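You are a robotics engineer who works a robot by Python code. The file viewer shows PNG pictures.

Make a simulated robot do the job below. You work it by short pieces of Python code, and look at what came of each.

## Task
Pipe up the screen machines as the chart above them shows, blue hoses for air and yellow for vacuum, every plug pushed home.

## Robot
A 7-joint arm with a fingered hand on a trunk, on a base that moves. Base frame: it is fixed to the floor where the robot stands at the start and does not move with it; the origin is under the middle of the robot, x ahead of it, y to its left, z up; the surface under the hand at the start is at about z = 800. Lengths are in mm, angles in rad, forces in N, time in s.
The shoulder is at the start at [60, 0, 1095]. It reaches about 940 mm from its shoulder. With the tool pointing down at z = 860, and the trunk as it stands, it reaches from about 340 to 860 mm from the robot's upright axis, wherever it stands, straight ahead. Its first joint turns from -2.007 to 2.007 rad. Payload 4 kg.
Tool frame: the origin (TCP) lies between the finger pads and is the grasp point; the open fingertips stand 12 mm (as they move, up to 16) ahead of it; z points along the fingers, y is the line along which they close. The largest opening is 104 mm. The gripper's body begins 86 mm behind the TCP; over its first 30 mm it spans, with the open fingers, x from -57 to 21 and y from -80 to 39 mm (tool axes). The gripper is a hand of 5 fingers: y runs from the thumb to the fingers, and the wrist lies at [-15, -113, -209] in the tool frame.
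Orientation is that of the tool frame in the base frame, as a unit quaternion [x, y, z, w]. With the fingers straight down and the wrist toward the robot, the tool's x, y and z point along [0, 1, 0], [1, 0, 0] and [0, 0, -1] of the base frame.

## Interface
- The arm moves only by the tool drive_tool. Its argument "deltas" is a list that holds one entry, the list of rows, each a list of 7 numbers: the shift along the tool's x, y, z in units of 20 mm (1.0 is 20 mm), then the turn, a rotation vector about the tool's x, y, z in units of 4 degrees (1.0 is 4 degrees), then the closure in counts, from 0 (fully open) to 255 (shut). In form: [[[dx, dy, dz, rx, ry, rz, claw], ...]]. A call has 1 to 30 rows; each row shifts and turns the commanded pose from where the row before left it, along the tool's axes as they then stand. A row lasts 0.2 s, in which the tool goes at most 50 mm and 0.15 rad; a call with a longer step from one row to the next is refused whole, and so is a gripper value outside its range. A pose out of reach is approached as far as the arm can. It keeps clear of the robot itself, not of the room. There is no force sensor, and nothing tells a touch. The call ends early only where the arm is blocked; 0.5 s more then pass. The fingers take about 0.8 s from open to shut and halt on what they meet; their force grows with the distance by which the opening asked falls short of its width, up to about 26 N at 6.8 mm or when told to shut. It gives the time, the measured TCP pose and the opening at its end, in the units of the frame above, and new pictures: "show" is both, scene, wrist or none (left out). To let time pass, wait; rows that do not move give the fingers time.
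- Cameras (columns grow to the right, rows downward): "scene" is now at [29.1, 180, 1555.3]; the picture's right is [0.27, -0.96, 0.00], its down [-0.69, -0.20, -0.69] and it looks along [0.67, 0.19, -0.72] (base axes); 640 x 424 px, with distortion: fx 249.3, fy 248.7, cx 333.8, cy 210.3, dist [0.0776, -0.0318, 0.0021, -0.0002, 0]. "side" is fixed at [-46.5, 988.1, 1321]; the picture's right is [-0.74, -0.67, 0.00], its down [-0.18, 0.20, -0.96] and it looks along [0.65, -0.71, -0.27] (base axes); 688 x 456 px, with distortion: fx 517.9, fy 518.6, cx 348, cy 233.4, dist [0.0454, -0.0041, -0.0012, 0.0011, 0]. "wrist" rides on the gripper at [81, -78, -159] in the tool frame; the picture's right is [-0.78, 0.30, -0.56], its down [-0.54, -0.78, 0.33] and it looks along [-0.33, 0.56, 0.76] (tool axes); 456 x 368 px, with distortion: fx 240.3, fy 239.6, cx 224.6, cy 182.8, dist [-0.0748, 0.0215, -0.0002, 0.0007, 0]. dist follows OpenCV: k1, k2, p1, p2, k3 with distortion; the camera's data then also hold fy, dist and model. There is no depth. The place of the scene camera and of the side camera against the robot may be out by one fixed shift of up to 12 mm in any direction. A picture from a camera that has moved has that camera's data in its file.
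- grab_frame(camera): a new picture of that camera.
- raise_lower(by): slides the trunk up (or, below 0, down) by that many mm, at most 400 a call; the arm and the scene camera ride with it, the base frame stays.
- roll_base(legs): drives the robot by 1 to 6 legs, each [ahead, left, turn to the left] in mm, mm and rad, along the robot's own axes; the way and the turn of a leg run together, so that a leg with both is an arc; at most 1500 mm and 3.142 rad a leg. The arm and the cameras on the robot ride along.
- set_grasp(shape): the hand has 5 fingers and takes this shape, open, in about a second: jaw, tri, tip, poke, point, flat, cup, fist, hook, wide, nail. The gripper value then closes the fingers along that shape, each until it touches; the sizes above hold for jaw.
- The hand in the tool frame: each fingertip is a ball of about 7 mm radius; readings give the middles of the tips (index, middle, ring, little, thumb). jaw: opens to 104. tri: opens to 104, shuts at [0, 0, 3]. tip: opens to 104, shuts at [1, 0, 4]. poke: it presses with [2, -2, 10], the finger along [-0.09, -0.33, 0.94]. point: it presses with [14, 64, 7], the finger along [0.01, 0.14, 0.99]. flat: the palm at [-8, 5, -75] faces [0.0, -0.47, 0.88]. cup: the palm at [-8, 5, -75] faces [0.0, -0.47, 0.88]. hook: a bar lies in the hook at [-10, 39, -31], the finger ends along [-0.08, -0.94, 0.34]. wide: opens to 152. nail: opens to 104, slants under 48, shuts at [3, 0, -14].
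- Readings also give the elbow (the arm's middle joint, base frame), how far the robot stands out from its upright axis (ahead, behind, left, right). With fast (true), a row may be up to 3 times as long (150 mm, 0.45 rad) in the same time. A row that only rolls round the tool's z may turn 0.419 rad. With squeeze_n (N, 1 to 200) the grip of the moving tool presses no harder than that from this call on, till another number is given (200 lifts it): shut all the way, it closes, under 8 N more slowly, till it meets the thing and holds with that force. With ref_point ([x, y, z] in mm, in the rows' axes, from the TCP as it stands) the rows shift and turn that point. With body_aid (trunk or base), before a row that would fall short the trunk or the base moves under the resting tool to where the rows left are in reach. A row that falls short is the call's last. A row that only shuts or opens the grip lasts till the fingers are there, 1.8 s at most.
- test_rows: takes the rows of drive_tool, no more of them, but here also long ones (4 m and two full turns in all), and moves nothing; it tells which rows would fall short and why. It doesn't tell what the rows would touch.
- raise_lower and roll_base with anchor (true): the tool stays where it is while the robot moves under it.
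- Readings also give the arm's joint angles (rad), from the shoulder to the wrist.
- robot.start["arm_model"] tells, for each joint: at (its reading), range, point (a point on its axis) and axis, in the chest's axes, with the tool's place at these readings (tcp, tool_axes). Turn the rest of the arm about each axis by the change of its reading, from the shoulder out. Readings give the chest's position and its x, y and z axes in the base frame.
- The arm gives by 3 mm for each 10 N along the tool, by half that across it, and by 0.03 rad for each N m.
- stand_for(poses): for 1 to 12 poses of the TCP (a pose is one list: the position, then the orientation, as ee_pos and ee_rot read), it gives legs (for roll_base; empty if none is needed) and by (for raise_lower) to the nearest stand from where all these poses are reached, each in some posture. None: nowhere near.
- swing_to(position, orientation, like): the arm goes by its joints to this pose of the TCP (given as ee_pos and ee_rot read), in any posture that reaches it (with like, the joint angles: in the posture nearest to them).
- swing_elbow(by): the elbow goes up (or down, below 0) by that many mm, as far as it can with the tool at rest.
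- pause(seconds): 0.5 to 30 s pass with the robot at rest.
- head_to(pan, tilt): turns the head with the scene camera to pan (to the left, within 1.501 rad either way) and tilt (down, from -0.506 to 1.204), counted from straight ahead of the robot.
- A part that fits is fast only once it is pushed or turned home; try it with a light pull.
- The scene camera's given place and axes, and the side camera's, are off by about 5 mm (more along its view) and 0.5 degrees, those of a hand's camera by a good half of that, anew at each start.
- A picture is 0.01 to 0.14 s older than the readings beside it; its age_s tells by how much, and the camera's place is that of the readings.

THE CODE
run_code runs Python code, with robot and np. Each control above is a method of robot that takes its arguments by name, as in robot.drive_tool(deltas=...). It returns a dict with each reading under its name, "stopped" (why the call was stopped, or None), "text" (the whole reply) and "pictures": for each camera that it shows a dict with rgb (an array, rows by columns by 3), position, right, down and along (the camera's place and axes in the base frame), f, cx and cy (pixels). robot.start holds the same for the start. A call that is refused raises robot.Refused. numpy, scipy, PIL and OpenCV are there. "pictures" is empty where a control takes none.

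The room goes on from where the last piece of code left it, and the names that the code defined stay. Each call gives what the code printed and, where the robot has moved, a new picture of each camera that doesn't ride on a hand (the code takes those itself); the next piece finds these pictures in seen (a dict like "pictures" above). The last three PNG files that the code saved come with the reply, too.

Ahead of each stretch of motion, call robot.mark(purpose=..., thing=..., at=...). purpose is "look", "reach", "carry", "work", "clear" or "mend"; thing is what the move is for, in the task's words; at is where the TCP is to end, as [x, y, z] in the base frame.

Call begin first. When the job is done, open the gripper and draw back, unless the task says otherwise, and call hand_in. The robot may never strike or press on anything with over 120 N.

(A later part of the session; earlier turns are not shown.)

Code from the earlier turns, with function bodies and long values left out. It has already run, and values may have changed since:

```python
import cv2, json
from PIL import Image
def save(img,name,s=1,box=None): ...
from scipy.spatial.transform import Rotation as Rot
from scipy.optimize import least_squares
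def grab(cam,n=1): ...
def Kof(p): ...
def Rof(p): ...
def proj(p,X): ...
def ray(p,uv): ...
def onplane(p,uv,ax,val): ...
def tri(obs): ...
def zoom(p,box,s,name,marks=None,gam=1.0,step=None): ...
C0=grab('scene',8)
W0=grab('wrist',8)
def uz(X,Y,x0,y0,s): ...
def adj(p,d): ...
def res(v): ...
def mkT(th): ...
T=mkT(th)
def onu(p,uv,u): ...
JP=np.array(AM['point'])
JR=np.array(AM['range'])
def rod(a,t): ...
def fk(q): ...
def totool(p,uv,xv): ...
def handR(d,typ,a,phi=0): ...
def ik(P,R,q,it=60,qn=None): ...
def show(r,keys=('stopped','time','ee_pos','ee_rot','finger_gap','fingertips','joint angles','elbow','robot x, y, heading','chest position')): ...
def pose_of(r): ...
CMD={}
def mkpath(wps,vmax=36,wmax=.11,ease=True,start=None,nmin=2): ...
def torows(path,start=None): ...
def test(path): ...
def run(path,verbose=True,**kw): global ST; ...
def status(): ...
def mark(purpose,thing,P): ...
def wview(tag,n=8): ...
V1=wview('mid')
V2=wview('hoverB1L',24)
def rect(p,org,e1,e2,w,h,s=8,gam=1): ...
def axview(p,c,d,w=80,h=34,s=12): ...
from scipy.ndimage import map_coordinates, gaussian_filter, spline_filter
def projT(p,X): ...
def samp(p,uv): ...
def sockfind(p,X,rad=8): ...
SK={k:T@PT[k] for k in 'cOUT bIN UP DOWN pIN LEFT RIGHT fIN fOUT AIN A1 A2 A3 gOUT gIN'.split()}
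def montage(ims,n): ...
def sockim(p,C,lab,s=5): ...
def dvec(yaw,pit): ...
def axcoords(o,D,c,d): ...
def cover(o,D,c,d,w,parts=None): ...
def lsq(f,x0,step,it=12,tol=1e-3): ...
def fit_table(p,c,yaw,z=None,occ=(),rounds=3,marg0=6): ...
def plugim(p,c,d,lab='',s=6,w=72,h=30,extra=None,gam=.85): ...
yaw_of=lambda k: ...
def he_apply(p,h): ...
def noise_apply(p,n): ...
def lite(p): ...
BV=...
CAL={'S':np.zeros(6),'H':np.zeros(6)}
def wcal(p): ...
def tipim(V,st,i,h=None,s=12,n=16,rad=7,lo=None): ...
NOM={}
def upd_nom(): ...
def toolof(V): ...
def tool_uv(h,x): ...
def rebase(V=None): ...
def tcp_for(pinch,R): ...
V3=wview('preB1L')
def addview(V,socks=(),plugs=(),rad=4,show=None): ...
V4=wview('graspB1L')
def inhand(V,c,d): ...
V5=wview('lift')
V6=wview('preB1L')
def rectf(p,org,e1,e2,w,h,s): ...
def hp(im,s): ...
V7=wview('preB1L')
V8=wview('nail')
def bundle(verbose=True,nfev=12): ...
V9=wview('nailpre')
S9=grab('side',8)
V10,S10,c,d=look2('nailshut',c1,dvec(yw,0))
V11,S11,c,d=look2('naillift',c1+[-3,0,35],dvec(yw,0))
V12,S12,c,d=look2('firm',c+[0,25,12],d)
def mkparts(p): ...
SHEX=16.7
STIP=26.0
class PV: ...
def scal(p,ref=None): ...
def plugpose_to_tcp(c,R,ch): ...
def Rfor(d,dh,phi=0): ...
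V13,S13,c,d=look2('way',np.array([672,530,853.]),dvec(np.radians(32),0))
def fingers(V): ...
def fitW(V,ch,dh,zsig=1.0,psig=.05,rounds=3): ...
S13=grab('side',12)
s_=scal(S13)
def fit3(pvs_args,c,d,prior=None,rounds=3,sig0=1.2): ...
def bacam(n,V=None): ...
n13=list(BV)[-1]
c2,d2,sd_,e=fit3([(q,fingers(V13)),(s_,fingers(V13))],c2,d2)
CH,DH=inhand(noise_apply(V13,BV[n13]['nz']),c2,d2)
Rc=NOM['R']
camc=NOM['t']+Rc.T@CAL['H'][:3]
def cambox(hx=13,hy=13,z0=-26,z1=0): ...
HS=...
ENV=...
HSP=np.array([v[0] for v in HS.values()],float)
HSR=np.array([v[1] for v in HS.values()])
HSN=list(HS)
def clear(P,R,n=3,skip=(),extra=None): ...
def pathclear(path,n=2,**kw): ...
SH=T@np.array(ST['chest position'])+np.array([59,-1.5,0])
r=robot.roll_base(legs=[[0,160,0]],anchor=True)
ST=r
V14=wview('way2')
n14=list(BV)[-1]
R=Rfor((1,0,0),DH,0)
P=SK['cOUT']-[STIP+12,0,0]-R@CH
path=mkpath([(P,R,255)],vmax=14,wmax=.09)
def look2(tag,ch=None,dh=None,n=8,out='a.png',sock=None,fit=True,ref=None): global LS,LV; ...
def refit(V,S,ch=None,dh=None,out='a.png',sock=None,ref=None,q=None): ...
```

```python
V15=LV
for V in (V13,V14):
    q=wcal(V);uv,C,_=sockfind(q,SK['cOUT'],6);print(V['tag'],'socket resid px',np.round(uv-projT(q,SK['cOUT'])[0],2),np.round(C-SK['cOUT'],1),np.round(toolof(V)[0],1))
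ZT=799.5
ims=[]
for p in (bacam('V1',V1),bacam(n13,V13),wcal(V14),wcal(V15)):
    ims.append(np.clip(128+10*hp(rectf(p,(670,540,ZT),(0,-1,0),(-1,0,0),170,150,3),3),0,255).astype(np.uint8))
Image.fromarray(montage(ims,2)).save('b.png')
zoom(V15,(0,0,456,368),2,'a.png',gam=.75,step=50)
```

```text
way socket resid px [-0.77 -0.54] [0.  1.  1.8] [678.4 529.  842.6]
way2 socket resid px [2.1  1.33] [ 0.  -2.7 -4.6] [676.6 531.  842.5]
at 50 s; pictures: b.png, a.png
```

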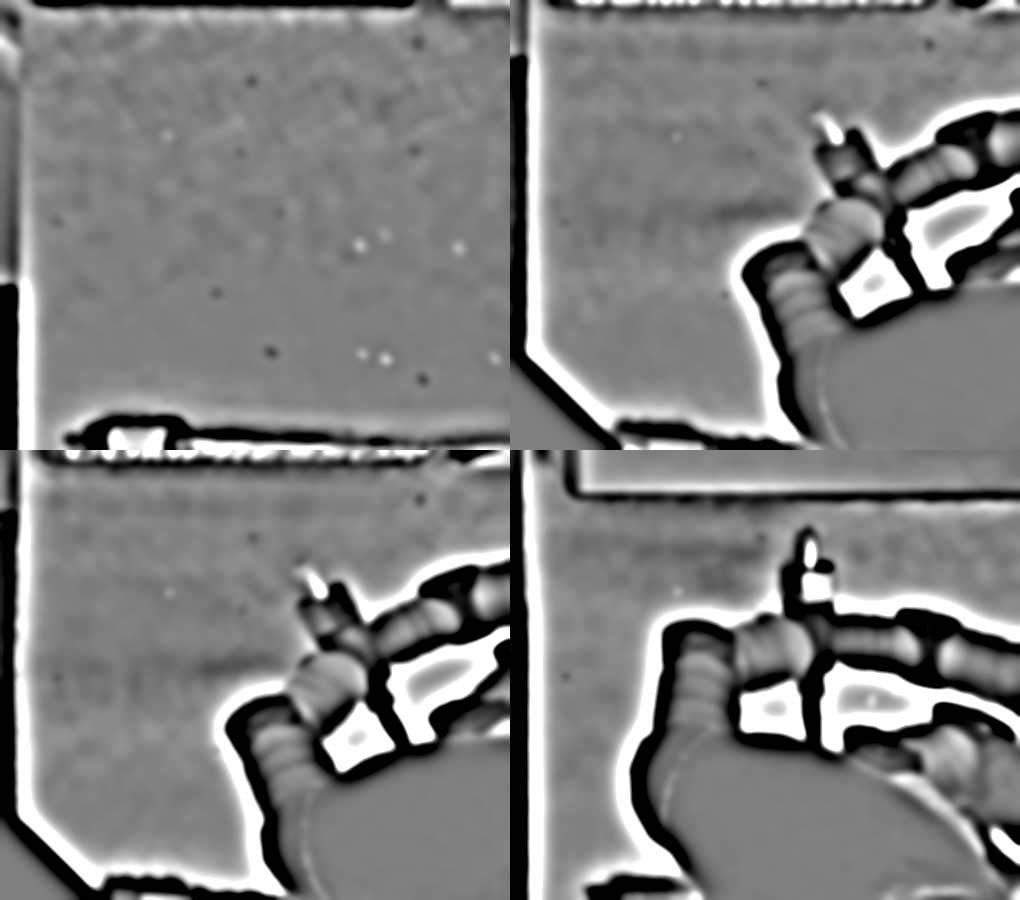

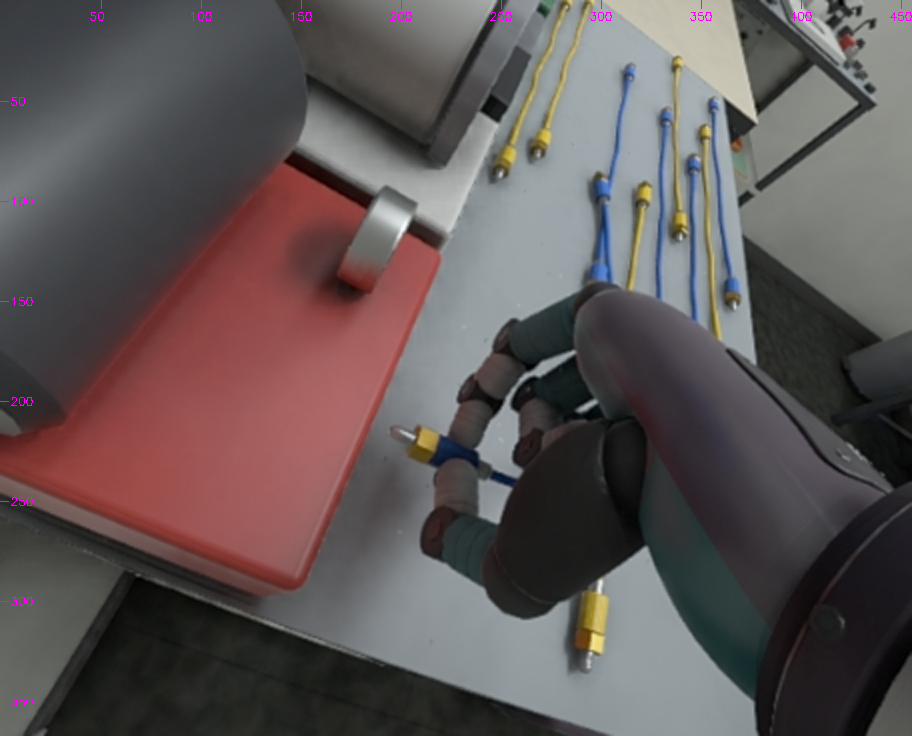

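```python
from scipy.ndimage import maximum_filter
from scipy.spatial import cKDTree
def specks(q):
    g=q['rgbf']@np.array([.299,.587,.114]);s1=gaussian_filter(g,.9);s2=gaussian_filter(g,2.6);dg=(s1-s2)/(s2+10);a=np.abs(dg)
    ys,xs=np.nonzero((a==maximum_filter(a,7))&(a>.014));out=[]
    an=np.linspace(0,2*np.pi,16,endpoint=False);A=np.c_[np.ones(32),np.r_[np.cos(an)*4.5,np.cos(an)*7],np.r_[np.sin(an)*4.5,np.sin(an)*7]];Ai=np.linalg.pinv(A)
    H,W=g.shape
    for x,y in zip(xs,ys):
        if x<8 or y<8 or x>W-9 or y>H-9: continue
        rg=map_coordinates(s1,[y+A[:,2],x+A[:,1]],order=1);co=Ai@rg;pk=s1[y,x]-co[0]
        if np.std(rg-A@co)>.22*abs(pk) or abs(pk)<2.6 or co[0]<35: continue
        col=q['rgbf'][y-6:y+7,x-6:x+7].mean((0,1))
        if (col.max()-col.min())/col.mean()>.2: continue
        yy,xx=np.mgrid[-3:4,-3:4];w=np.sign(pk)*(s1[y-3:y+4,x-3:x+4]-co[0]-co[1]*xx-co[2]*yy)-.35*abs(pk);w=np.maximum(w,0)
        uv=np.array([x+(w*xx).sum()/w.sum(),y+(w*yy).sum()/w.sum()]);X=T@onplane(q,uv,2,ZT)[0]
        if 455<X[0]<738 and -158<X[1]<610: out.append((uv,X,np.sign(pk),abs(pk)/co[0]))
    return out
SP=[]  # map: [pos, sign, n]
def localise(q,extra=(),sig=(.8,.8,.7,.002,.002,.0025),gate=3.5,verbose=True,grow=False):
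    """q: calibrated wrist view; returns corrected view and the correction (base axes)"""
    sp=specks(q);n=np.zeros(6);sig=np.array(sig);m=[]
    M=np.array([s[0] for s in SP]) if SP else np.zeros((0,3));sg=np.array([s[1] for s in SP])
    for it,gt in enumerate((gate,1.6)):
        qq=noise_apply(q,n);m=[]
        for j,(uv,X,s,c_) in enumerate(sp):
            X=T@onplane(qq,uv,2,ZT)[0]
            if len(M):
                D=np.linalg.norm(M-X,axis=1)+99*(sg!=s);i=np.argmin(D);sc_=max(1,np.linalg.norm(X-T@qq['position'])/280)
                if D[i]<gt*sc_: m.append((j,i))
        Xs=[M[i] for j,i in m]+[e[0] for e in extra];U=[sp[j][0] for j,i in m]+[e[1] for e in extra];W=[.3 if SP[i][2]>1 else .45 for j,i in m]+[e[2] for e in extra]
        if not Xs: break
        Xs,U,W=np.array(Xs),np.array(U),np.array(W)[:,None]
        so=least_squares(lambda n:np.r_[((projT(noise_apply(q,n),Xs)-U)/W).ravel(),n/sig],n,loss='soft_l1',x_scale=sig);n=so.x
    qq=noise_apply(q,n)
    if verbose: print('loc',q.get('tag'),'specks',len(sp),'matched',len(m),'shift',np.round(T@n[:3],2),np.round(np.degrees(T@n[3:]),2),'rms px',np.round(np.sqrt(np.mean((projT(qq,Xs)-U)**2)),2) if len(Xs) else None)
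    if grow:
        mj=dict(m)
        for j,(uv,X,s,c_) in enumerate(sp):
            X=T@onplane(qq,uv,2,ZT)[0];dist=np.linalg.norm(X-T@qq['position']);w=(250/dist)**3
            if j in mj: e=SP[mj[j]];e[0]=(e[0]*e[3]+X*w)/(e[3]+w);e[2]+=1;e[3]+=w
            elif dist<520: SP.append([X,s,1,w])
    return qq,n
for n_,V in (('V1',V1),('V2',V2),('preB1L_4',V3),(n13,V13)):
    localise(dict(bacam(n_,V),tag=n_),sig=(.15,.15,.15,.0005,.0005,.0005),grow=True)
for V in (V4,V5,V6,V7,V8,V9,V10,V11,V12): localise(wcal(V),grow=True)
print(len(SP),sum(s[2]>1 for s in SP))
for V in (V14,V15): qq,n=localise(wcal(V),sig=(2.5,2.5,.7,.002,.002,.003),gate=4.5)
```

```text
loc V1 specks 25 matched 0 shift [0. 0. 0.] [0. 0. 0.] rms px None
loc V2 specks 18 matched 11 shift [0.08 0.04 0.05] [ 0.01 -0.01 -0.01] rms px 0.24
loc preB1L_4 specks 21 matched 14 shift [ 0.01 -0.01  0.04] [ 0.    0.   -0.01] rms px 0.25
loc way_5 specks 16 matched 5 shift [ 0.5  -0.14 -0.08] [-0.   -0.01  0.01] rms px 0.61
loc graspB1L specks 22 matched 20 shift [ 0.32 -0.45 -1.2 ] [ 0.06  0.01 -0.03] rms px 0.13
loc lift specks 21 matched 18 shift [ 0.49  0.8  -0.64] [-0.07 -0.04  0.02] rms px 0.13
loc preB1L specks 22 matched 20 shift [0.16 1.01 0.07] [ 0.05 -0.01 -0.  ] rms px 0.26
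loc preB1L specks 24 matched 23 shift [ 0.82 -0.26 -1.37] [-0.08  0.04 -0.17] rms px 0.11
loc nail specks 21 matched 17 shift [ 0.36  1.01 -1.21] [ 0.01  0.   -0.07] rms px 0.1
loc nailpre specks 22 matched 20 shift [ 0.51  1.07 -0.93] [0.04 0.02 0.01] rms px 0.31
loc nailshut specks 25 matched 23 shift [ 0.36  1.07 -0.95] [0.05 0.04 0.01] rms px 0.13
loc naillift specks 24 matched 22 shift [0.17 0.21 0.31] [-0.01 -0.04 -0.12] rms px 0.15
loc firm specks 25 matched 23 shift [ 0.89  2.   -0.41] [ 0.02  0.02 -0.05] rms px 0.1
65 37
loc way2 specks 15 matched 9 shift [ 2.16  0.24 -0.62] [-0.01 -0.05 -0.03] rms px 0.22
loc stand specks 9 matched 4 shift [ 1.74  0.19 -0.12] [-0.02  0.   -0.07] rms px 0.08
at 50 s; pictures: none, as the robot has not moved
```

```python
ODO=np.array([2.0,.3,-.3])
def locview(V,extra=(),grow=False,sig=(.9,.9,.7,.002,.002,.0025)):
    """raw view -> raw view with corrected pose"""
    Vo=adj(V,np.r_[T.T@ODO,0,0,0]);qq,n=localise(wcal(Vo),extra,sig,grow=grow);return noise_apply(Vo,n)
L15=locview(V15)
c,d=refit(L15,LS,sock='cOUT')
s_=scal(LS);zoom(LS,(150,380,215,425),14,'b.png',gam=.6,marks=projT(s_,[c+d*t for t in(-45,-30,-15.4,-9,9,16.7,26)]+[SK['cOUT']]))
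```

```text
loc stand specks 9 matched 4 shift [-0.26 -0.11  0.09] [-0.03  0.01 -0.06] rms px 0.07
wrist inhand [ 4.6 -4.8 -9.9] [ 0.985 -0.063  0.159] tip [-10.2   0.8   0.1] yaw,pit [2.2 0. ]
both inhand [ 4.2 -4.4 -9.2] [ 0.984 -0.061  0.166] tip [-10.5   0.4  -0.9] yaw,pit [ 2.1 -0.4]
sd [0.1  0.16 0.27 0.01 0.03] [5.5, 3.2] tips apart 20.0
at 50 s; pictures: a.png, b.png
```

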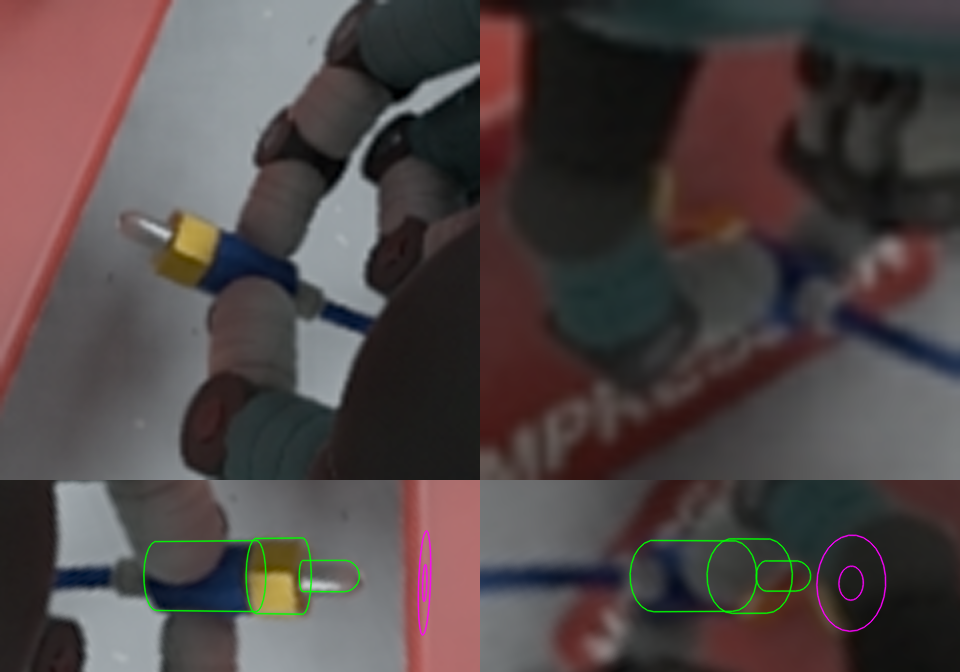

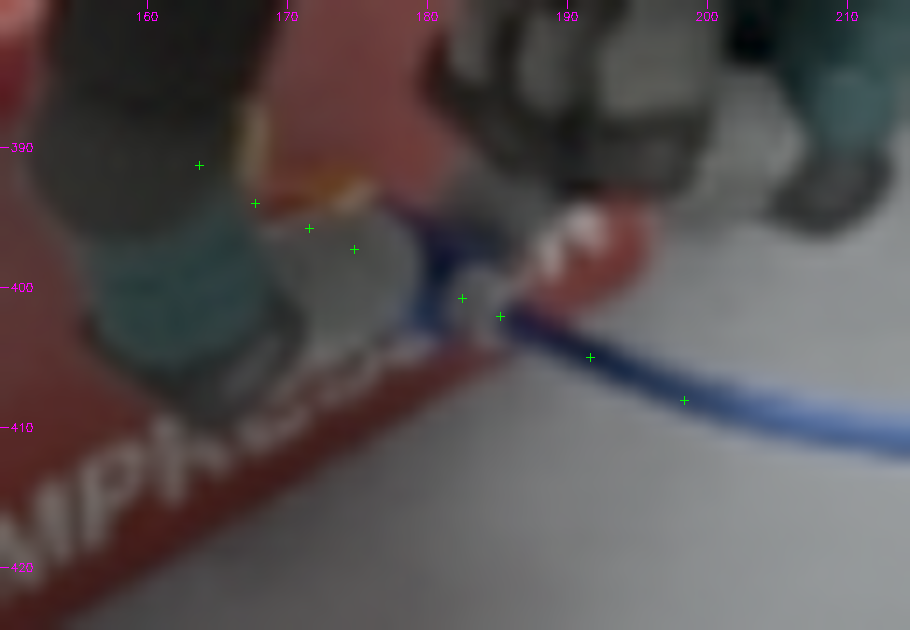

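```python
def tipmove(L,c,d,tip_to,d_to=(1,0,0),frac=1.):
    """relative rigid move that takes the plug (c,d; map frame) to have its tip at tip_to along d_to; returns new commanded pose"""
    P,R=toolof(L);d_to=np.array(d_to,float)/np.linalg.norm(d_to)
    ax=np.cross(d,d_to);Q=Rot.from_rotvec(frac*ax/max(np.linalg.norm(ax),1e-9)*np.arcsin(min(1,np.linalg.norm(ax)))).as_matrix()
    tip=c+d*STIP;P2=np.array(tip_to)+Q@(P-tip)
    return CMD['P']+(P2-P),Q@CMD['R']
cw,dw,_,_=fitW(L15,CH,DH);c=(c+cw)/2;d=(d+dw)/2;d/=np.linalg.norm(d);CH,DH=inhand(L15,c,d)
mark('work','blue plug into compressor OUT',SK['cOUT']-[20,0,8])
P1,R1=tipmove(L15,c,d,SK['cOUT']-[3,0,0])
path=[(CMD['P']+(P1-CMD['P'])*.5,R1,255),(P1,R1,255),(P1+[2.5,0,0],R1,255),(P1+[5,0,0],R1,255),(P1+[7.5,0,0],R1,255)]
print(pathclear(path));run(path)
def look3(tag,sock=None,out='a.png',ref=None,grow=False):
    global LV,LS,LL
    LV=wview(tag,8);LS=grab('side',8);LL=locview(LV,grow=grow)
    return refit(LL,LS,out=out,sock=sock,ref=ref)
c,d=look3('in1','cOUT')
```

```text
[(12.9, 'thIP', 'low', 4), (15.4, 'thIP', 'low', 3)]
t 51.4 P [711.8 544.6 839.2] err [-2.1 -1.  -0.4] roterr [ 0.14  0.12 -0.02] gap 0.7 idx [6.6, 6.3, -11.4] th [3.8, -13.9, -16.0] q [-0.98  1.7  -1.25  0.99  0.81  1.21  1.93] elb [ 341.  661. 1161.]
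loc in1 specks 5 matched 2 shift [-0.69 -0.97  0.02] [-0.02  0.   -0.04] rms px 0.12
wrist inhand [ 3.1 -4.4 -9.4] [ 0.982 -0.089  0.166] tip [ 3.   1.2 -0.7] yaw,pit [ 1.4 -0.1]
both inhand [ 3.1 -4.4 -9.4] [ 0.983 -0.091  0.158] tip [ 3.   1.3 -0.5] yaw,pit [1.5 0.3]
sd [0.17 0.25 0.43 0.02 0.03] [8.2, 3.1] tips apart 20.9
at 55 s; pictures: scene, side, a.png
```

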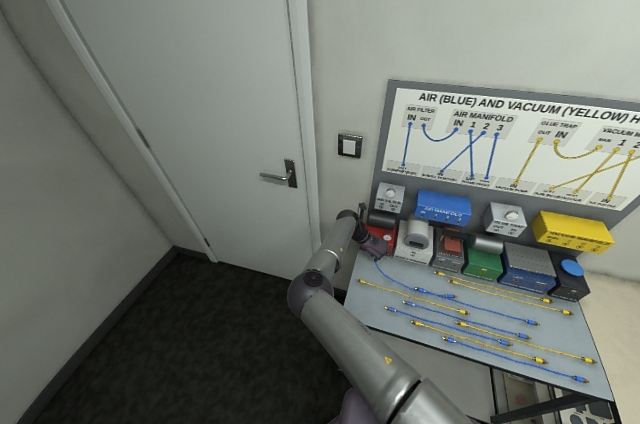

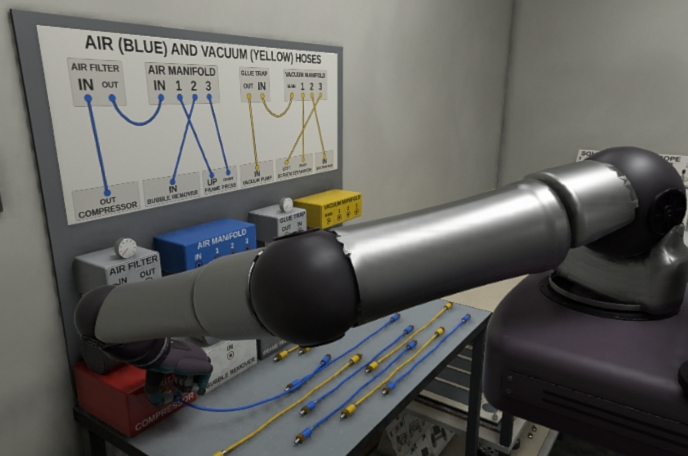

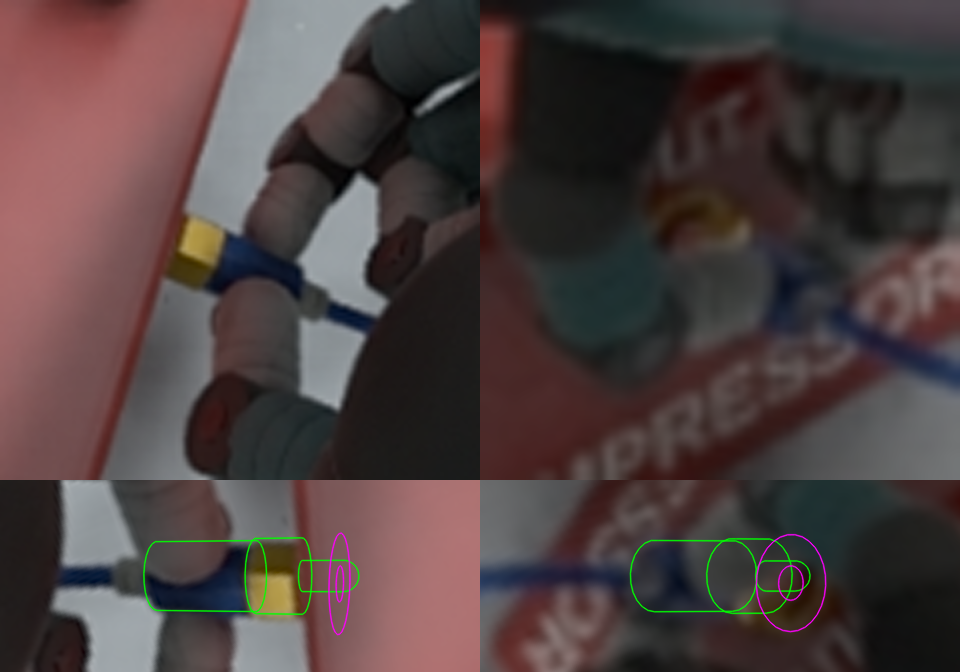

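```python
P1=CMD['P'].copy();R1=CMD['R']
run([(P1+[1,-.9,.5],R1,255),(P1+[3,-.9,.5],R1,255),(P1+[5,-.9,.5],R1,255),(P1+[6.5,-.9,.5],R1,255)])
CH,DH=inhand(LL,c,d)
c,d=look3('in2','cOUT')
```

```text
t 56.5 P [717.7 544.3 839.3] err [-2.7 -0.4 -0.8] roterr [ 0.14  0.12 -0.02] gap 0.5 idx [4.0, 6.7, -11.2] th [1.9, -13.4, -15.6] q [-0.96  1.71 -1.25  0.96  0.8   1.21  1.94] elb [ 343.  660. 1160.]
loc in2 specks 5 matched 3 shift [ 0.64 -0.57 -0.56] [-0.01 -0.02 -0.1 ] rms px 0.2
wrist inhand [ 1.1 -3.9 -9.5] [ 0.98  -0.124  0.157] tip [ 4.8  0.6 -0.3] yaw,pit [3.3 0.4]
both inhand [ 1.4 -4.  -9.7] [ 0.982 -0.135  0.128] tip [5.1 1.  0.8] yaw,pit [3.9 2. ]
sd [0.17 0.23 0.36 0.02 0.03] [7.1, 2.8] tips apart 20.7
at 60 s; pictures: scene, side, a.png
```

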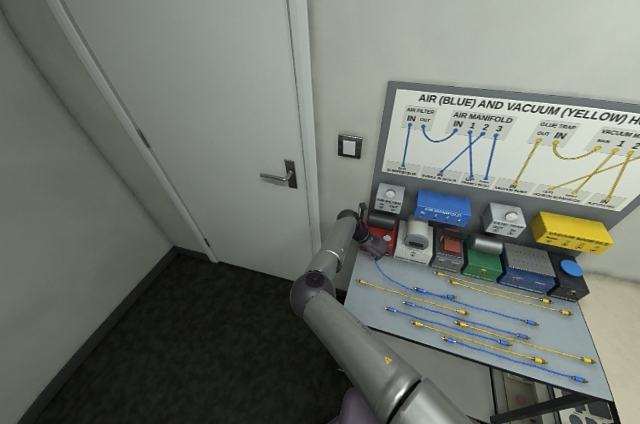

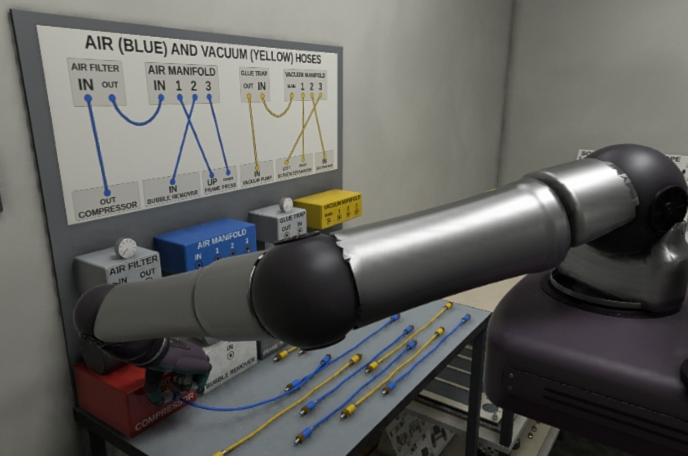

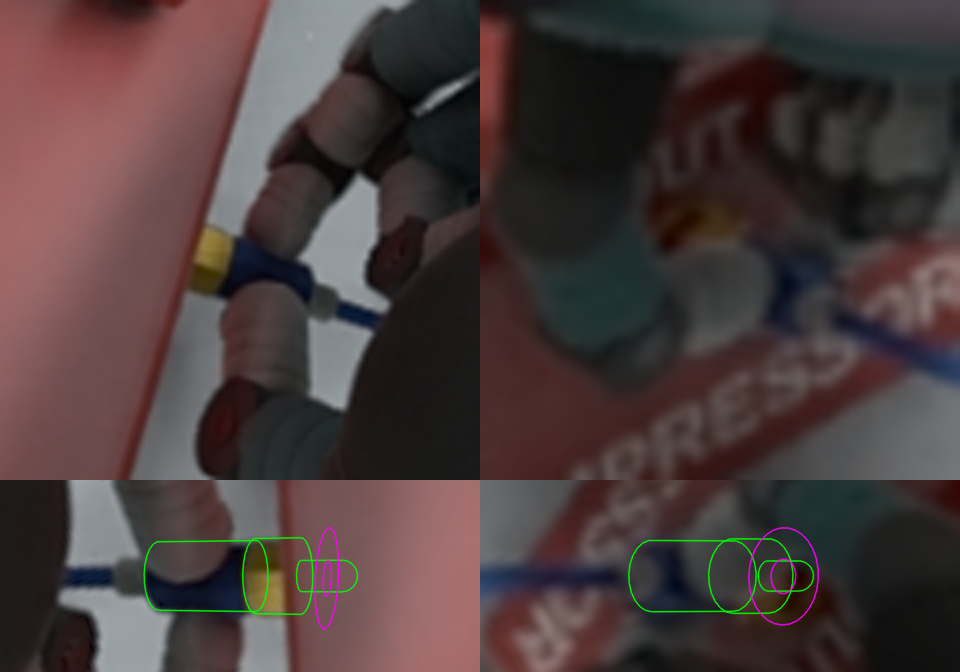

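```python
P1=CMD['P'].copy();R1=CMD['R']
run([(P1+[.5,1.2,0],R1,255),(P1+[2,1.2,0],R1,255),(P1+[3.5,1.2,0],R1,255),(P1+[5,1.2,0],R1,255)],squeeze_n=20)
CH,DH=inhand(LL,c,d)
c,d=look3('in3','cOUT')
```

```text
t 61.5 P [721.2 546.5 839.7] err [-4.2  0.5 -0.4] roterr [ 0.14  0.12 -0.02] gap 0.7 idx [3.7, 6.1, -11.9] th [3.0, -14.0, -14.9] q [-0.95  1.73 -1.29  0.93  0.83  1.23  1.94] elb [ 345.  655. 1156.]
loc in3 specks 2 matched 1 shift [ 0.03 -0.53  0.  ] [-0.01 -0.    0.01] rms px 0.07
wrist inhand [ 2.2 -3.8 -9.7] [ 0.99  -0.073  0.12 ] tip [10.5  0.6  1.2] yaw,pit [0.4 2.6]
both inhand [ 1.4 -3.2 -8.9] [ 0.984 -0.034  0.177] tip [ 9.8 -0.9 -1.2] yaw,pit [-1.8 -0.7]
sd [0.16 0.24 0.38 0.02 0.03] [5.7, 3.2] tips apart 20.3
at 63 s; pictures: scene, side, a.png
```

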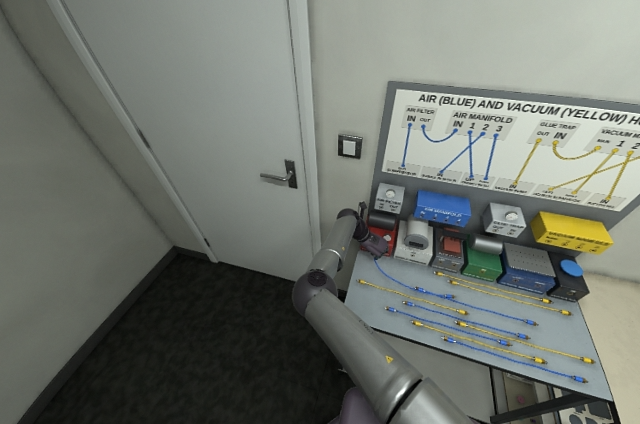

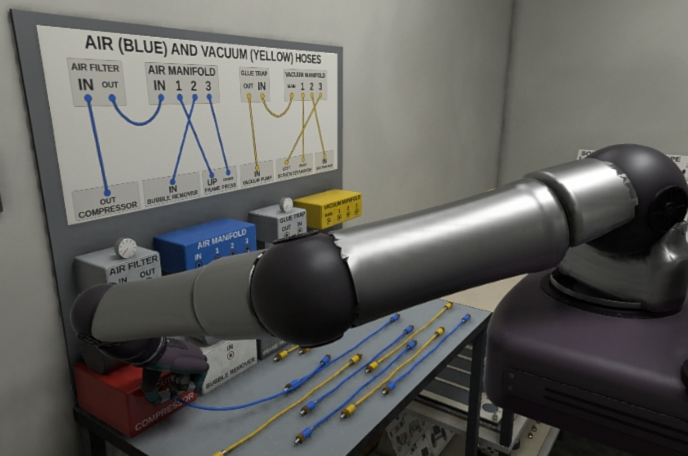

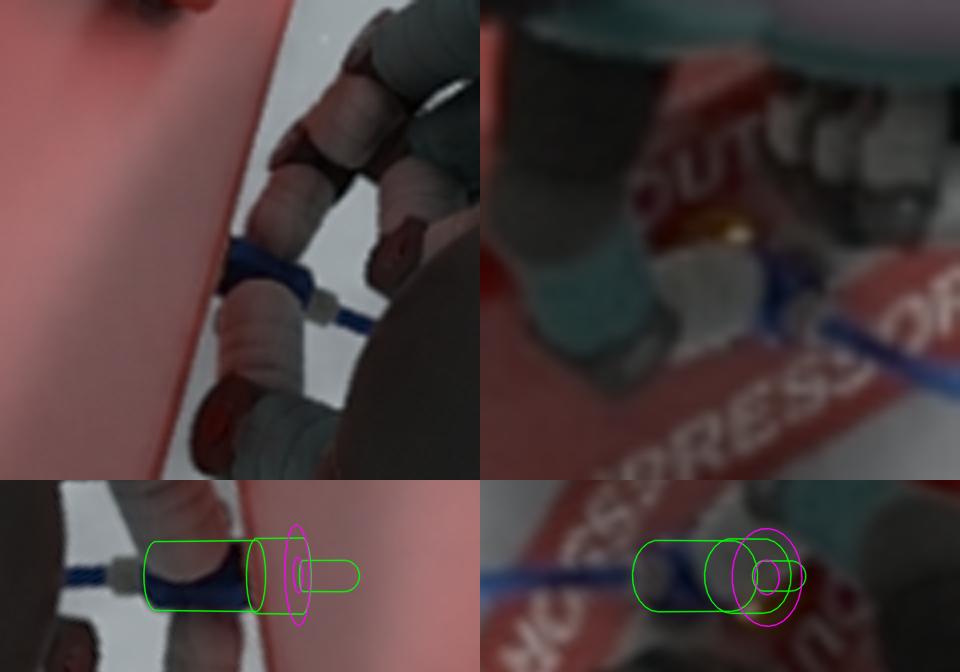

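```python
def depth(tag,sock,smax=None):
    """quick wrist-only reading of how far the plug is in"""
    V=wview(tag,6);L=locview(V);c,d,sd_,e=fitW(L,CH,DH,rounds=2);a,b=inhand(L,c,d)
    print(tag,'body u',round(c[0]-SK[sock][0]+SHEX,2),'inhand x',round(a[0],2),'tool',np.round(toolof(L)[0],2));return V,L,c,d
CH,DH=inhand(LL,c,d);CH[1:]=[-3.8,-9.6]
print('before',round(c[0]-SK['cOUT'][0]+SHEX,2),np.round(toolof(LL)[0],2))
P1=CMD['P'].copy();R1=CMD['R']
run([(P1+[2,0,0],R1,255),(P1+[2,0,0],R1,255)])
Va,La,ca,da=depth('press','cOUT')
run([(P1+[-2,0,0],R1,255),(P1+[-5,0,0],R1,255),(P1+[-7.5,0,0],R1,255)])
Vb,Lb,cb,db=depth('pull','cOUT')
Image.fromarray(np.hstack([cv2.resize((255*(V['rgbf'][170:280,175:285]/255)**.6).astype(np.uint8),(440,440),interpolation=cv2.INTER_CUBIC) for V in (LV,Va,Vb)])).save('a.png')
```

```text
before 0.49 [723.83 545.75 839.67]
t 63.7 P [723.2 546.  839.5] err [-4.2  0.1 -0.6] roterr [ 0.14  0.12 -0.02] gap 0.8 idx [3.7, 6.1, -11.9] th [2.4, -14.2, -15.2] q [-0.94  1.73 -1.29  0.92  0.83  1.24  1.94] elb [ 352.  652. 1152.]
loc press specks 4 matched 1 shift [-0.63 -0.53  0.2 ] [0.   0.01 0.03] rms px 0.12
press body u 1.16 inhand x 0.75 tool [725.15 545.76 840.64]
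t 69.9 P [720.3 546.3 840.3] err [2.4 0.4 0.2] roterr [-0.01  0.02  0.19] gap 0.2 idx [3.7, 6.1, -11.9] th [3.6, -14.4, -13.7] q [-0.96  1.72 -1.28  0.96  0.83  1.22  1.93] elb [ 344.  658. 1158.]
loc pull specks 3 matched 1 shift [ 1.47 -0.87 -0.21] [-0.01 -0.01 -0.  ] rms px 0.15
pull body u 0.15 inhand x 2.97 tool [721.95 545.73 840.16]
at 74 s; pictures: scene, side, a.png
```

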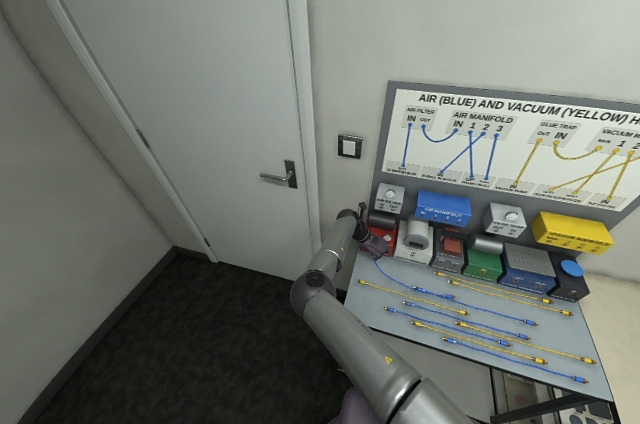

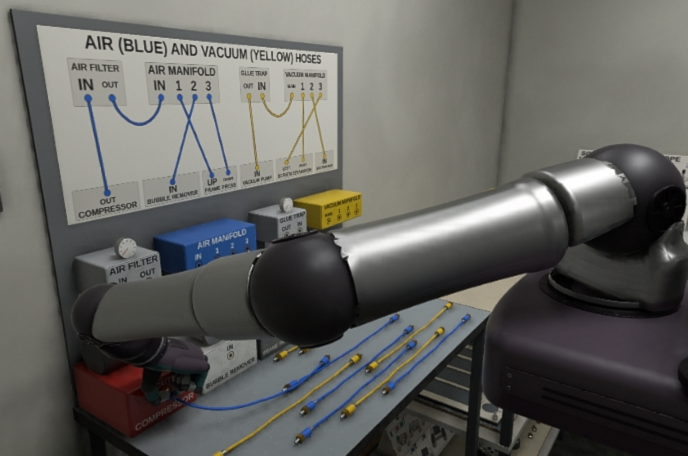

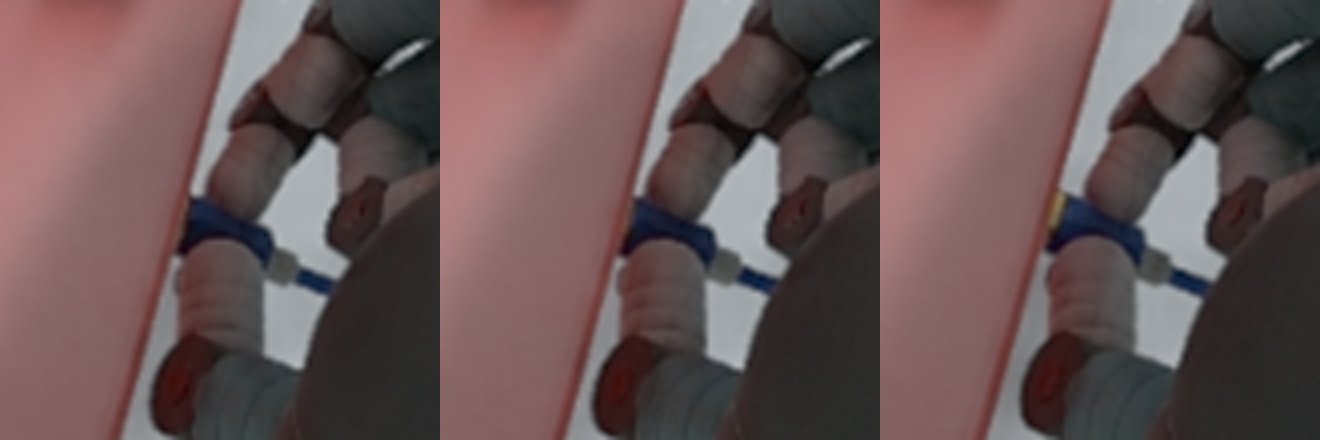

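```python
mark('clear','blue plug in compressor OUT',(690,530,900))
P1=CMD['P'].copy()+[2.8,0,0];R1=CMD['R']
run([(P1,R1,255),(P1,R1,197)],verbose=False)
run(mkpath([(P1+[-4,0,22],R1,197),(P1+[-45,-25,75],R1,197)],vmax=20))
V=wview('after1');L=locview(V,grow=True);S=grab('side',6);C=grab('scene',4)
zoom(V,(100,0,400,300),3,'a.png',gam=.8);zoom(S,(140,320,400,456),5,'b.png',gam=.8)
def topview(p,name,z=803,org=(595,225),w=800,h=310,s=1.6,gam=.8):
    im=rect(p,(org[0],org[1],z),(0,-1,0),(-1,0,0),w,h,s,gam).copy()
    for v in range(-200,700,50):
        X=int((org[1]-v+w/2)*s)
        if 0<=X<im.shape[1]: cv2.line(im,(X,0),(X,8),(255,0,255),1);cv2.putText(im,str(v),(X-12,20),0,.4,(255,0,255),1)
    for u in range(300,800,25 if s>2.5 else 50):
        Y=int((org[0]-u+h/2)*s)
        if 0<=Y<im.shape[0]: cv2.line(im,(0,Y),(8,Y),(255,0,255),1);cv2.putText(im,str(u),(10,Y+4),0,.4,(255,0,255),1)
    if name: Image.fromarray(im).save(name)
    return im
topview(wcal(L),'c.png',z=806,org=(630,300),w=340,h=200,s=3);
```

```text
t 78.1 P [677.2 519.4 915. ] err [ 1.5 -1.5 -0.1] roterr [ 0.12  0.01 -0.02] gap 24.5 idx [1.8, 20.9, -14.5] th [1.6, -18.8, -15.3] q [-1.11  1.54 -1.29  1.31  0.79  1.17  1.76] elb [ 299.  690. 1209.]
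loc after1 specks 17 matched 11 shift [ 0.07 -0.09  0.33] [-0.02 -0.01  0.06] rms px 0.13
at 79 s; pictures: scene, side, a.png, b.png, c.png
```

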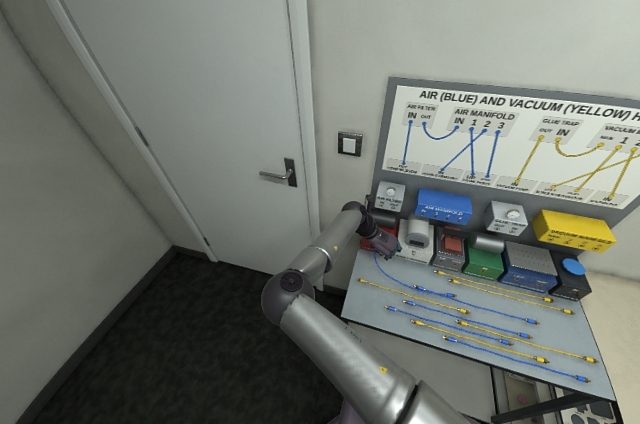

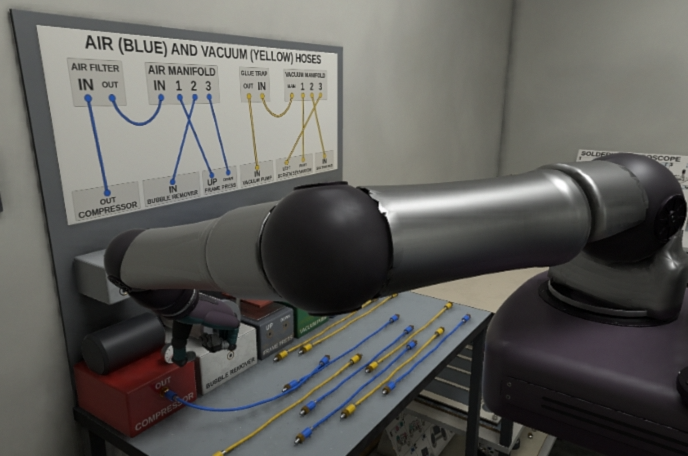

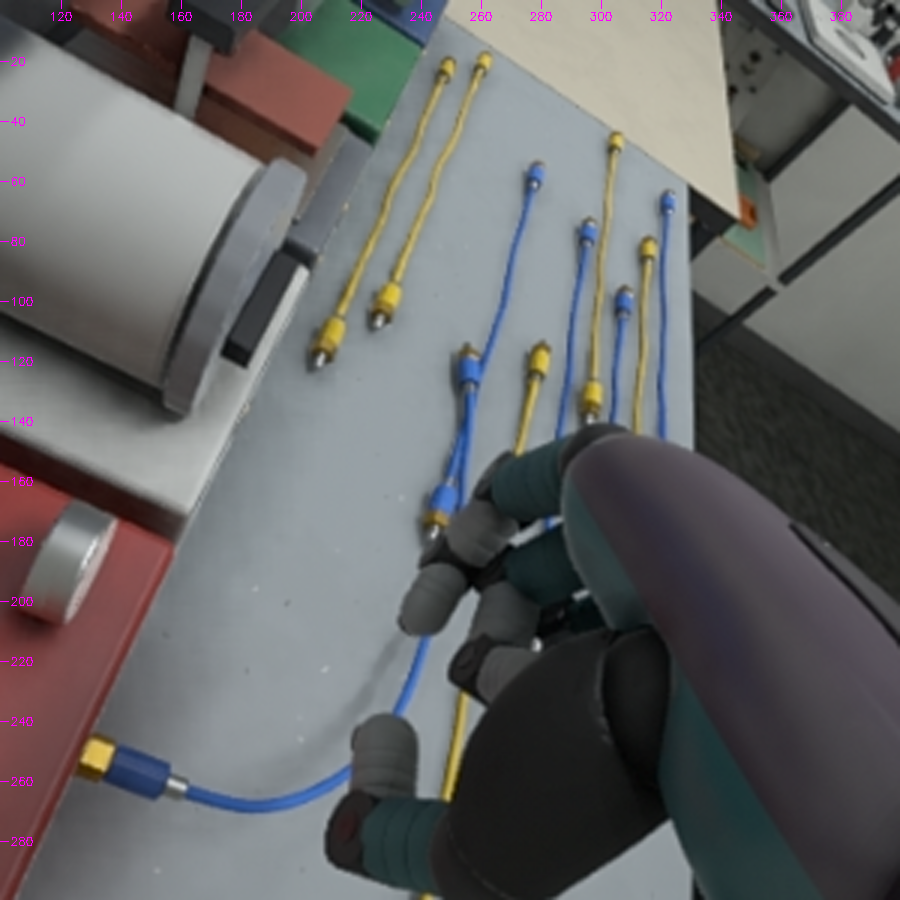

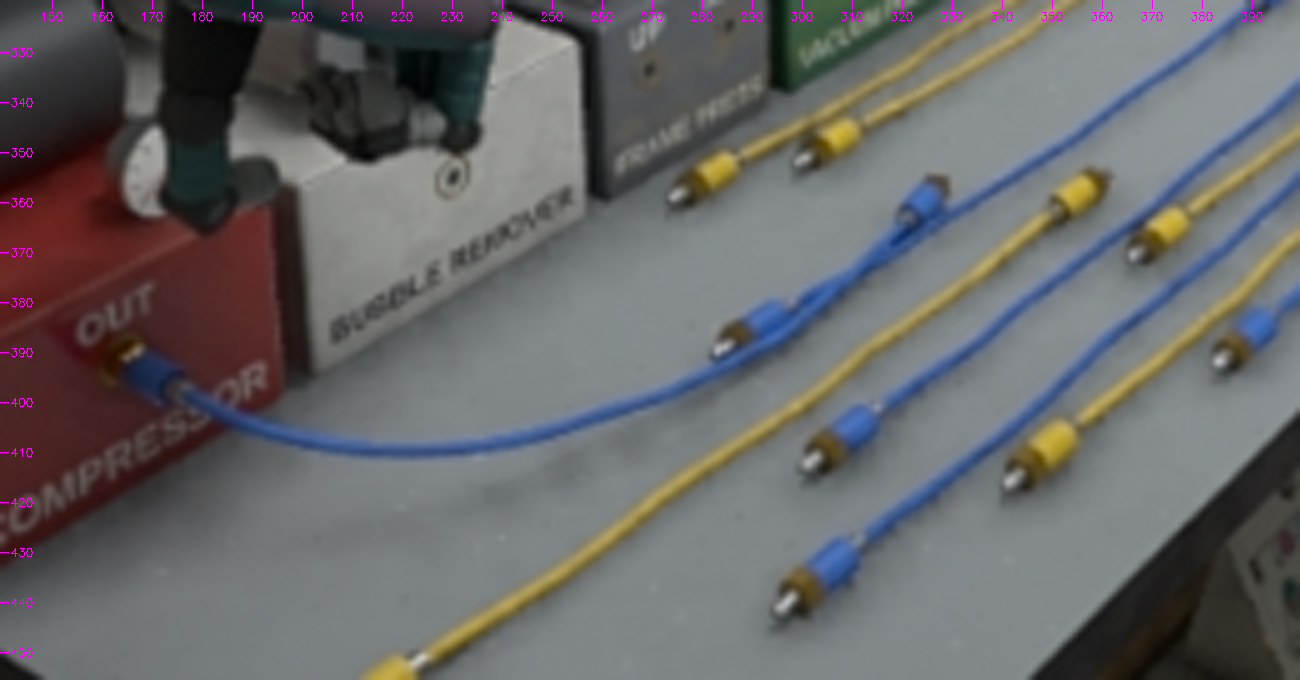

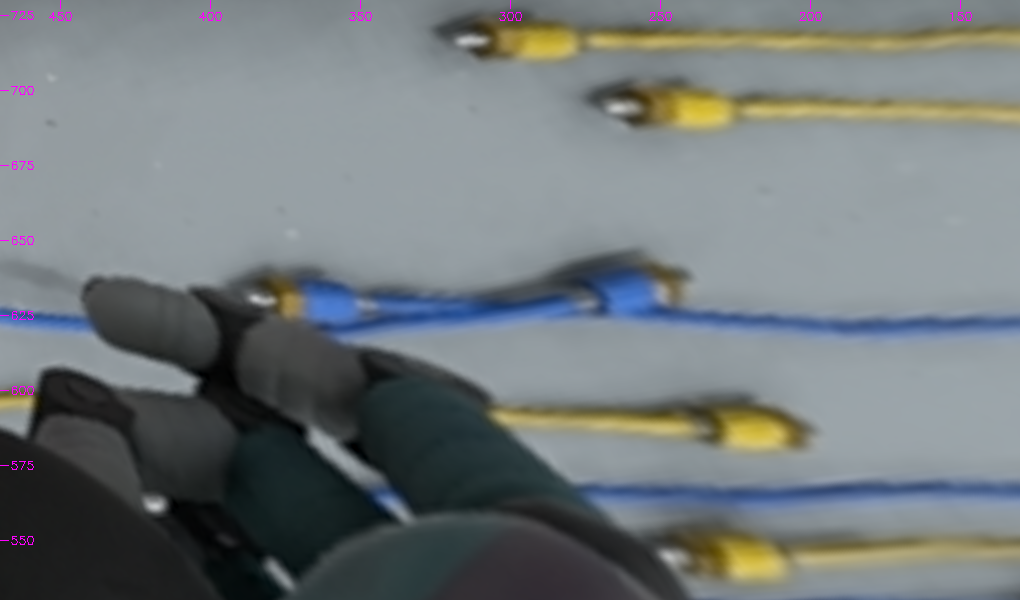

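```python
q=wcal(L);s_=scal(S);s_.pop('ref')
c,d,sd_,e=fit3([(q,[]),(s_,[])],np.array([634,262,807.]),dvec(np.radians(-82),0),rounds=4);print(c,np.degrees([np.arctan2(d[1],d[0]),np.arcsin(d[2])]),sd_,e)
Image.fromarray(np.hstack([plugim(q,c,d),plugim(s_,c,d)])).save('a.png')
cB,dB=c,d
HS['wrist']=((-15,-113,-209),41);HS['neck']=((-15,-85,-172),32);HS['flange']=((-15,-55,-132),33)
HSP=np.array([v[0] for v in HS.values()],float);HSR=np.array([v[1] for v in HS.values()])
def chest():
    return T@np.array(ST['chest position']),T@np.array(ST['chest axes']).T
def iksols(P,R,n=24,base=None):
    """closed-form-ish scan over the elbow's swivel"""
    Pc,Rc_=base or chest();p=Rc_.T@(P-Pc);r=Rc_.T@R;out=[]
    rng=np.random.default_rng(0)
    for i in range(n):
        q=rng.uniform(JR[:,0]*.8,JR[:,1]*.8);q[0]*=.5;q[1]=rng.uniform(.6,1.8);q[2]*=.6
        q,e,pts=ik(p,r,q,50)
        if e<1 and not any(np.abs(q-o[0]).max()<.25 for o in out): out.append((q,Pc+Rc_@pts[3]))
    return out
for a in (14,20):
    R=handR(dvec(np.radians(-82),0),'A',a);P=tcp_for((648,264,807.5),R)
    print(a,[x for x in clear(P,R,30,skip=('table',))][:3])
for q_,el in iksols(P,R): print(np.round(q_,2),np.round(el))
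print(np.round(ST['joint angles'],2))
```

```text
[632.30532228 263.89625334 805.63706085] [-73.66261433  -2.10199017] [0.19967226 0.46126936 0.2805666  0.01462006 0.0217726 ] [9.5, 8.0]
14 [(-6.4, 'wrist', 'cyl'), (9.2, 'neck', 'cyl'), (9.3, 'wrist', 'AM')]
20 [(-18.3, 'wrist', 'cyl'), (1.8, 'neck', 'cyl'), (13.4, 'wrist', 'AM')]
[-0.38  1.75 -1.13  0.86  0.81  1.54  2.8 ] [ 468.  505. 1138.]
[ 0.36  1.64  0.82  0.86  1.94 -1.69  0.39] [ 478.  254. 1179.]
[-0.42  1.85 -1.34  0.86 -2.12 -1.62 -0.4 ] [ 457.  512. 1107.]
[ 0.26  1.55  0.53  0.86 -0.91  1.58 -2.82] [ 489.  289. 1209.]
[-1.11  1.54 -1.29  1.31  0.79  1.17  1.76]
at 79 s; pictures: a.png
```

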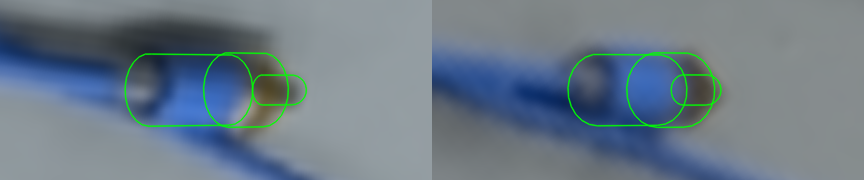

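```python
X=T@tri([(bacam('V2'),uz(243,182,0,0,3)),(bacam('V1'),uz(519,398,0,0,3)),(bacam(n13),uz(823,209,0,0,3))])[0];print('handle corner',X)
ims=[]
for p in (bacam('V2',V2),bacam('V1',V1),bacam(n13,V13)):
    im=rect(p,(754,406,915),(0,-1,0),(0,0,-1),130,130,3).copy();cv2.circle(im,(195,195),48*3,(0,255,0),1);ims.append(im)
Image.fromarray(np.hstack(ims)).save('a.png')
```

```text
handle corner [753.5568789  435.38963217 910.16063485]
at 79 s; pictures: a.png
```

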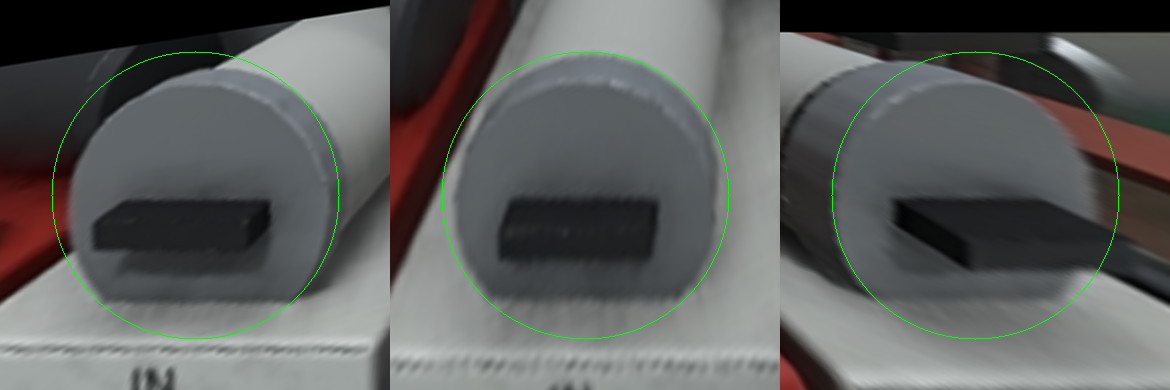

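```python
ENV.pop('cyl');ENV['handle']=((742,380,903),(754,430,915))
def clear(P,R,n=3,skip=(),extra=None):
    X=P+HSP@R.T;o=[]
    for k,(lo,hi) in ENV.items():
        if k in skip: continue
        dd=np.linalg.norm(np.maximum(np.maximum(np.array(lo)-X,X-np.array(hi)),0),axis=1)-HSR
        o+=[(round(float(x),1),HSN[i],k) for i,x in enumerate(dd)]
    dd=np.hypot(np.maximum(754-X[:,0],0),np.maximum(np.hypot(X[:,1]-405,X[:,2]-910)-43.5,0))-HSR;o+=[(round(float(x),1),HSN[i],'cyl') for i,x in enumerate(dd)]
    for k,(pts,r) in (extra or {}).items():
        dd=np.linalg.norm(X[:,None]-pts[None],axis=2).min(1)-HSR-r;o+=[(round(float(x),1),HSN[i],k) for i,x in enumerate(dd)]
    return sorted(o)[:n]
def setframe(L):
    """rebase the commanded pose on the located tool pose (map frame)"""
    CMD['P'],CMD['R']=toolof(L)
setframe(L)
Rg=handR(dvec(np.radians(-80),0),'A',14)
print(clear(tcp_for((648,264,807.5),Rg),Rg,3,skip=('table',)))
Rm=handR(dvec(np.radians(-42),0),'A',14)
mark('reach','second plug of the compressor hose',tcp_for((640,264,808),Rg))
path=mkpath([(tcp_for((635,390,900),Rm),Rm,197),(tcp_for((633,266,842),Rg),Rg,197)],vmax=30,wmax=.12)
print(len(path),pathclear(path,3),test(path)[:120]);run(path)
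V=wview('hoverB1R');L=locview(V,grow=True);S=grab('side',6)
zoom(V,(120,120,330,320),4,'a.png',gam=.8);topview(wcal(L),'c.png',z=806,org=(635,270),w=160,h=110,s=6);
```

```text
[(12.1, 'wrist', 'AM'), (12.4, 'wrist', 'press'), (13.2, 'neck', 'press')]
14 [(26.6, 'wrist', 'AM', 13), (29.7, 'wrist', 'AM', 12), (36.4, 'wrist', 'AM', 11)] every row is in reach
fingertips at the last pose, as now bent (base frame): [[573.0, 338.0, 843.0], [590.0, 364.0, 874.
t 82.4 P [632.6 264.9 830.4] err [0.2 0.3 3.1] roterr [ 0.03 -0.02 -0.07] gap 24.5 idx [1.8, 20.9, -14.5] th [1.6, -18.8, -15.3] q [-0.47  1.72 -1.26  1.05  0.96  1.59  2.56] elb [ 456.  532. 1148.]
loc hoverB1R specks 15 matched 7 shift [-2.78 -2.44  0.79] [-0.05  0.01 -0.03] rms px 0.1
at 83 s; pictures: scene, side, a.png, c.png
```

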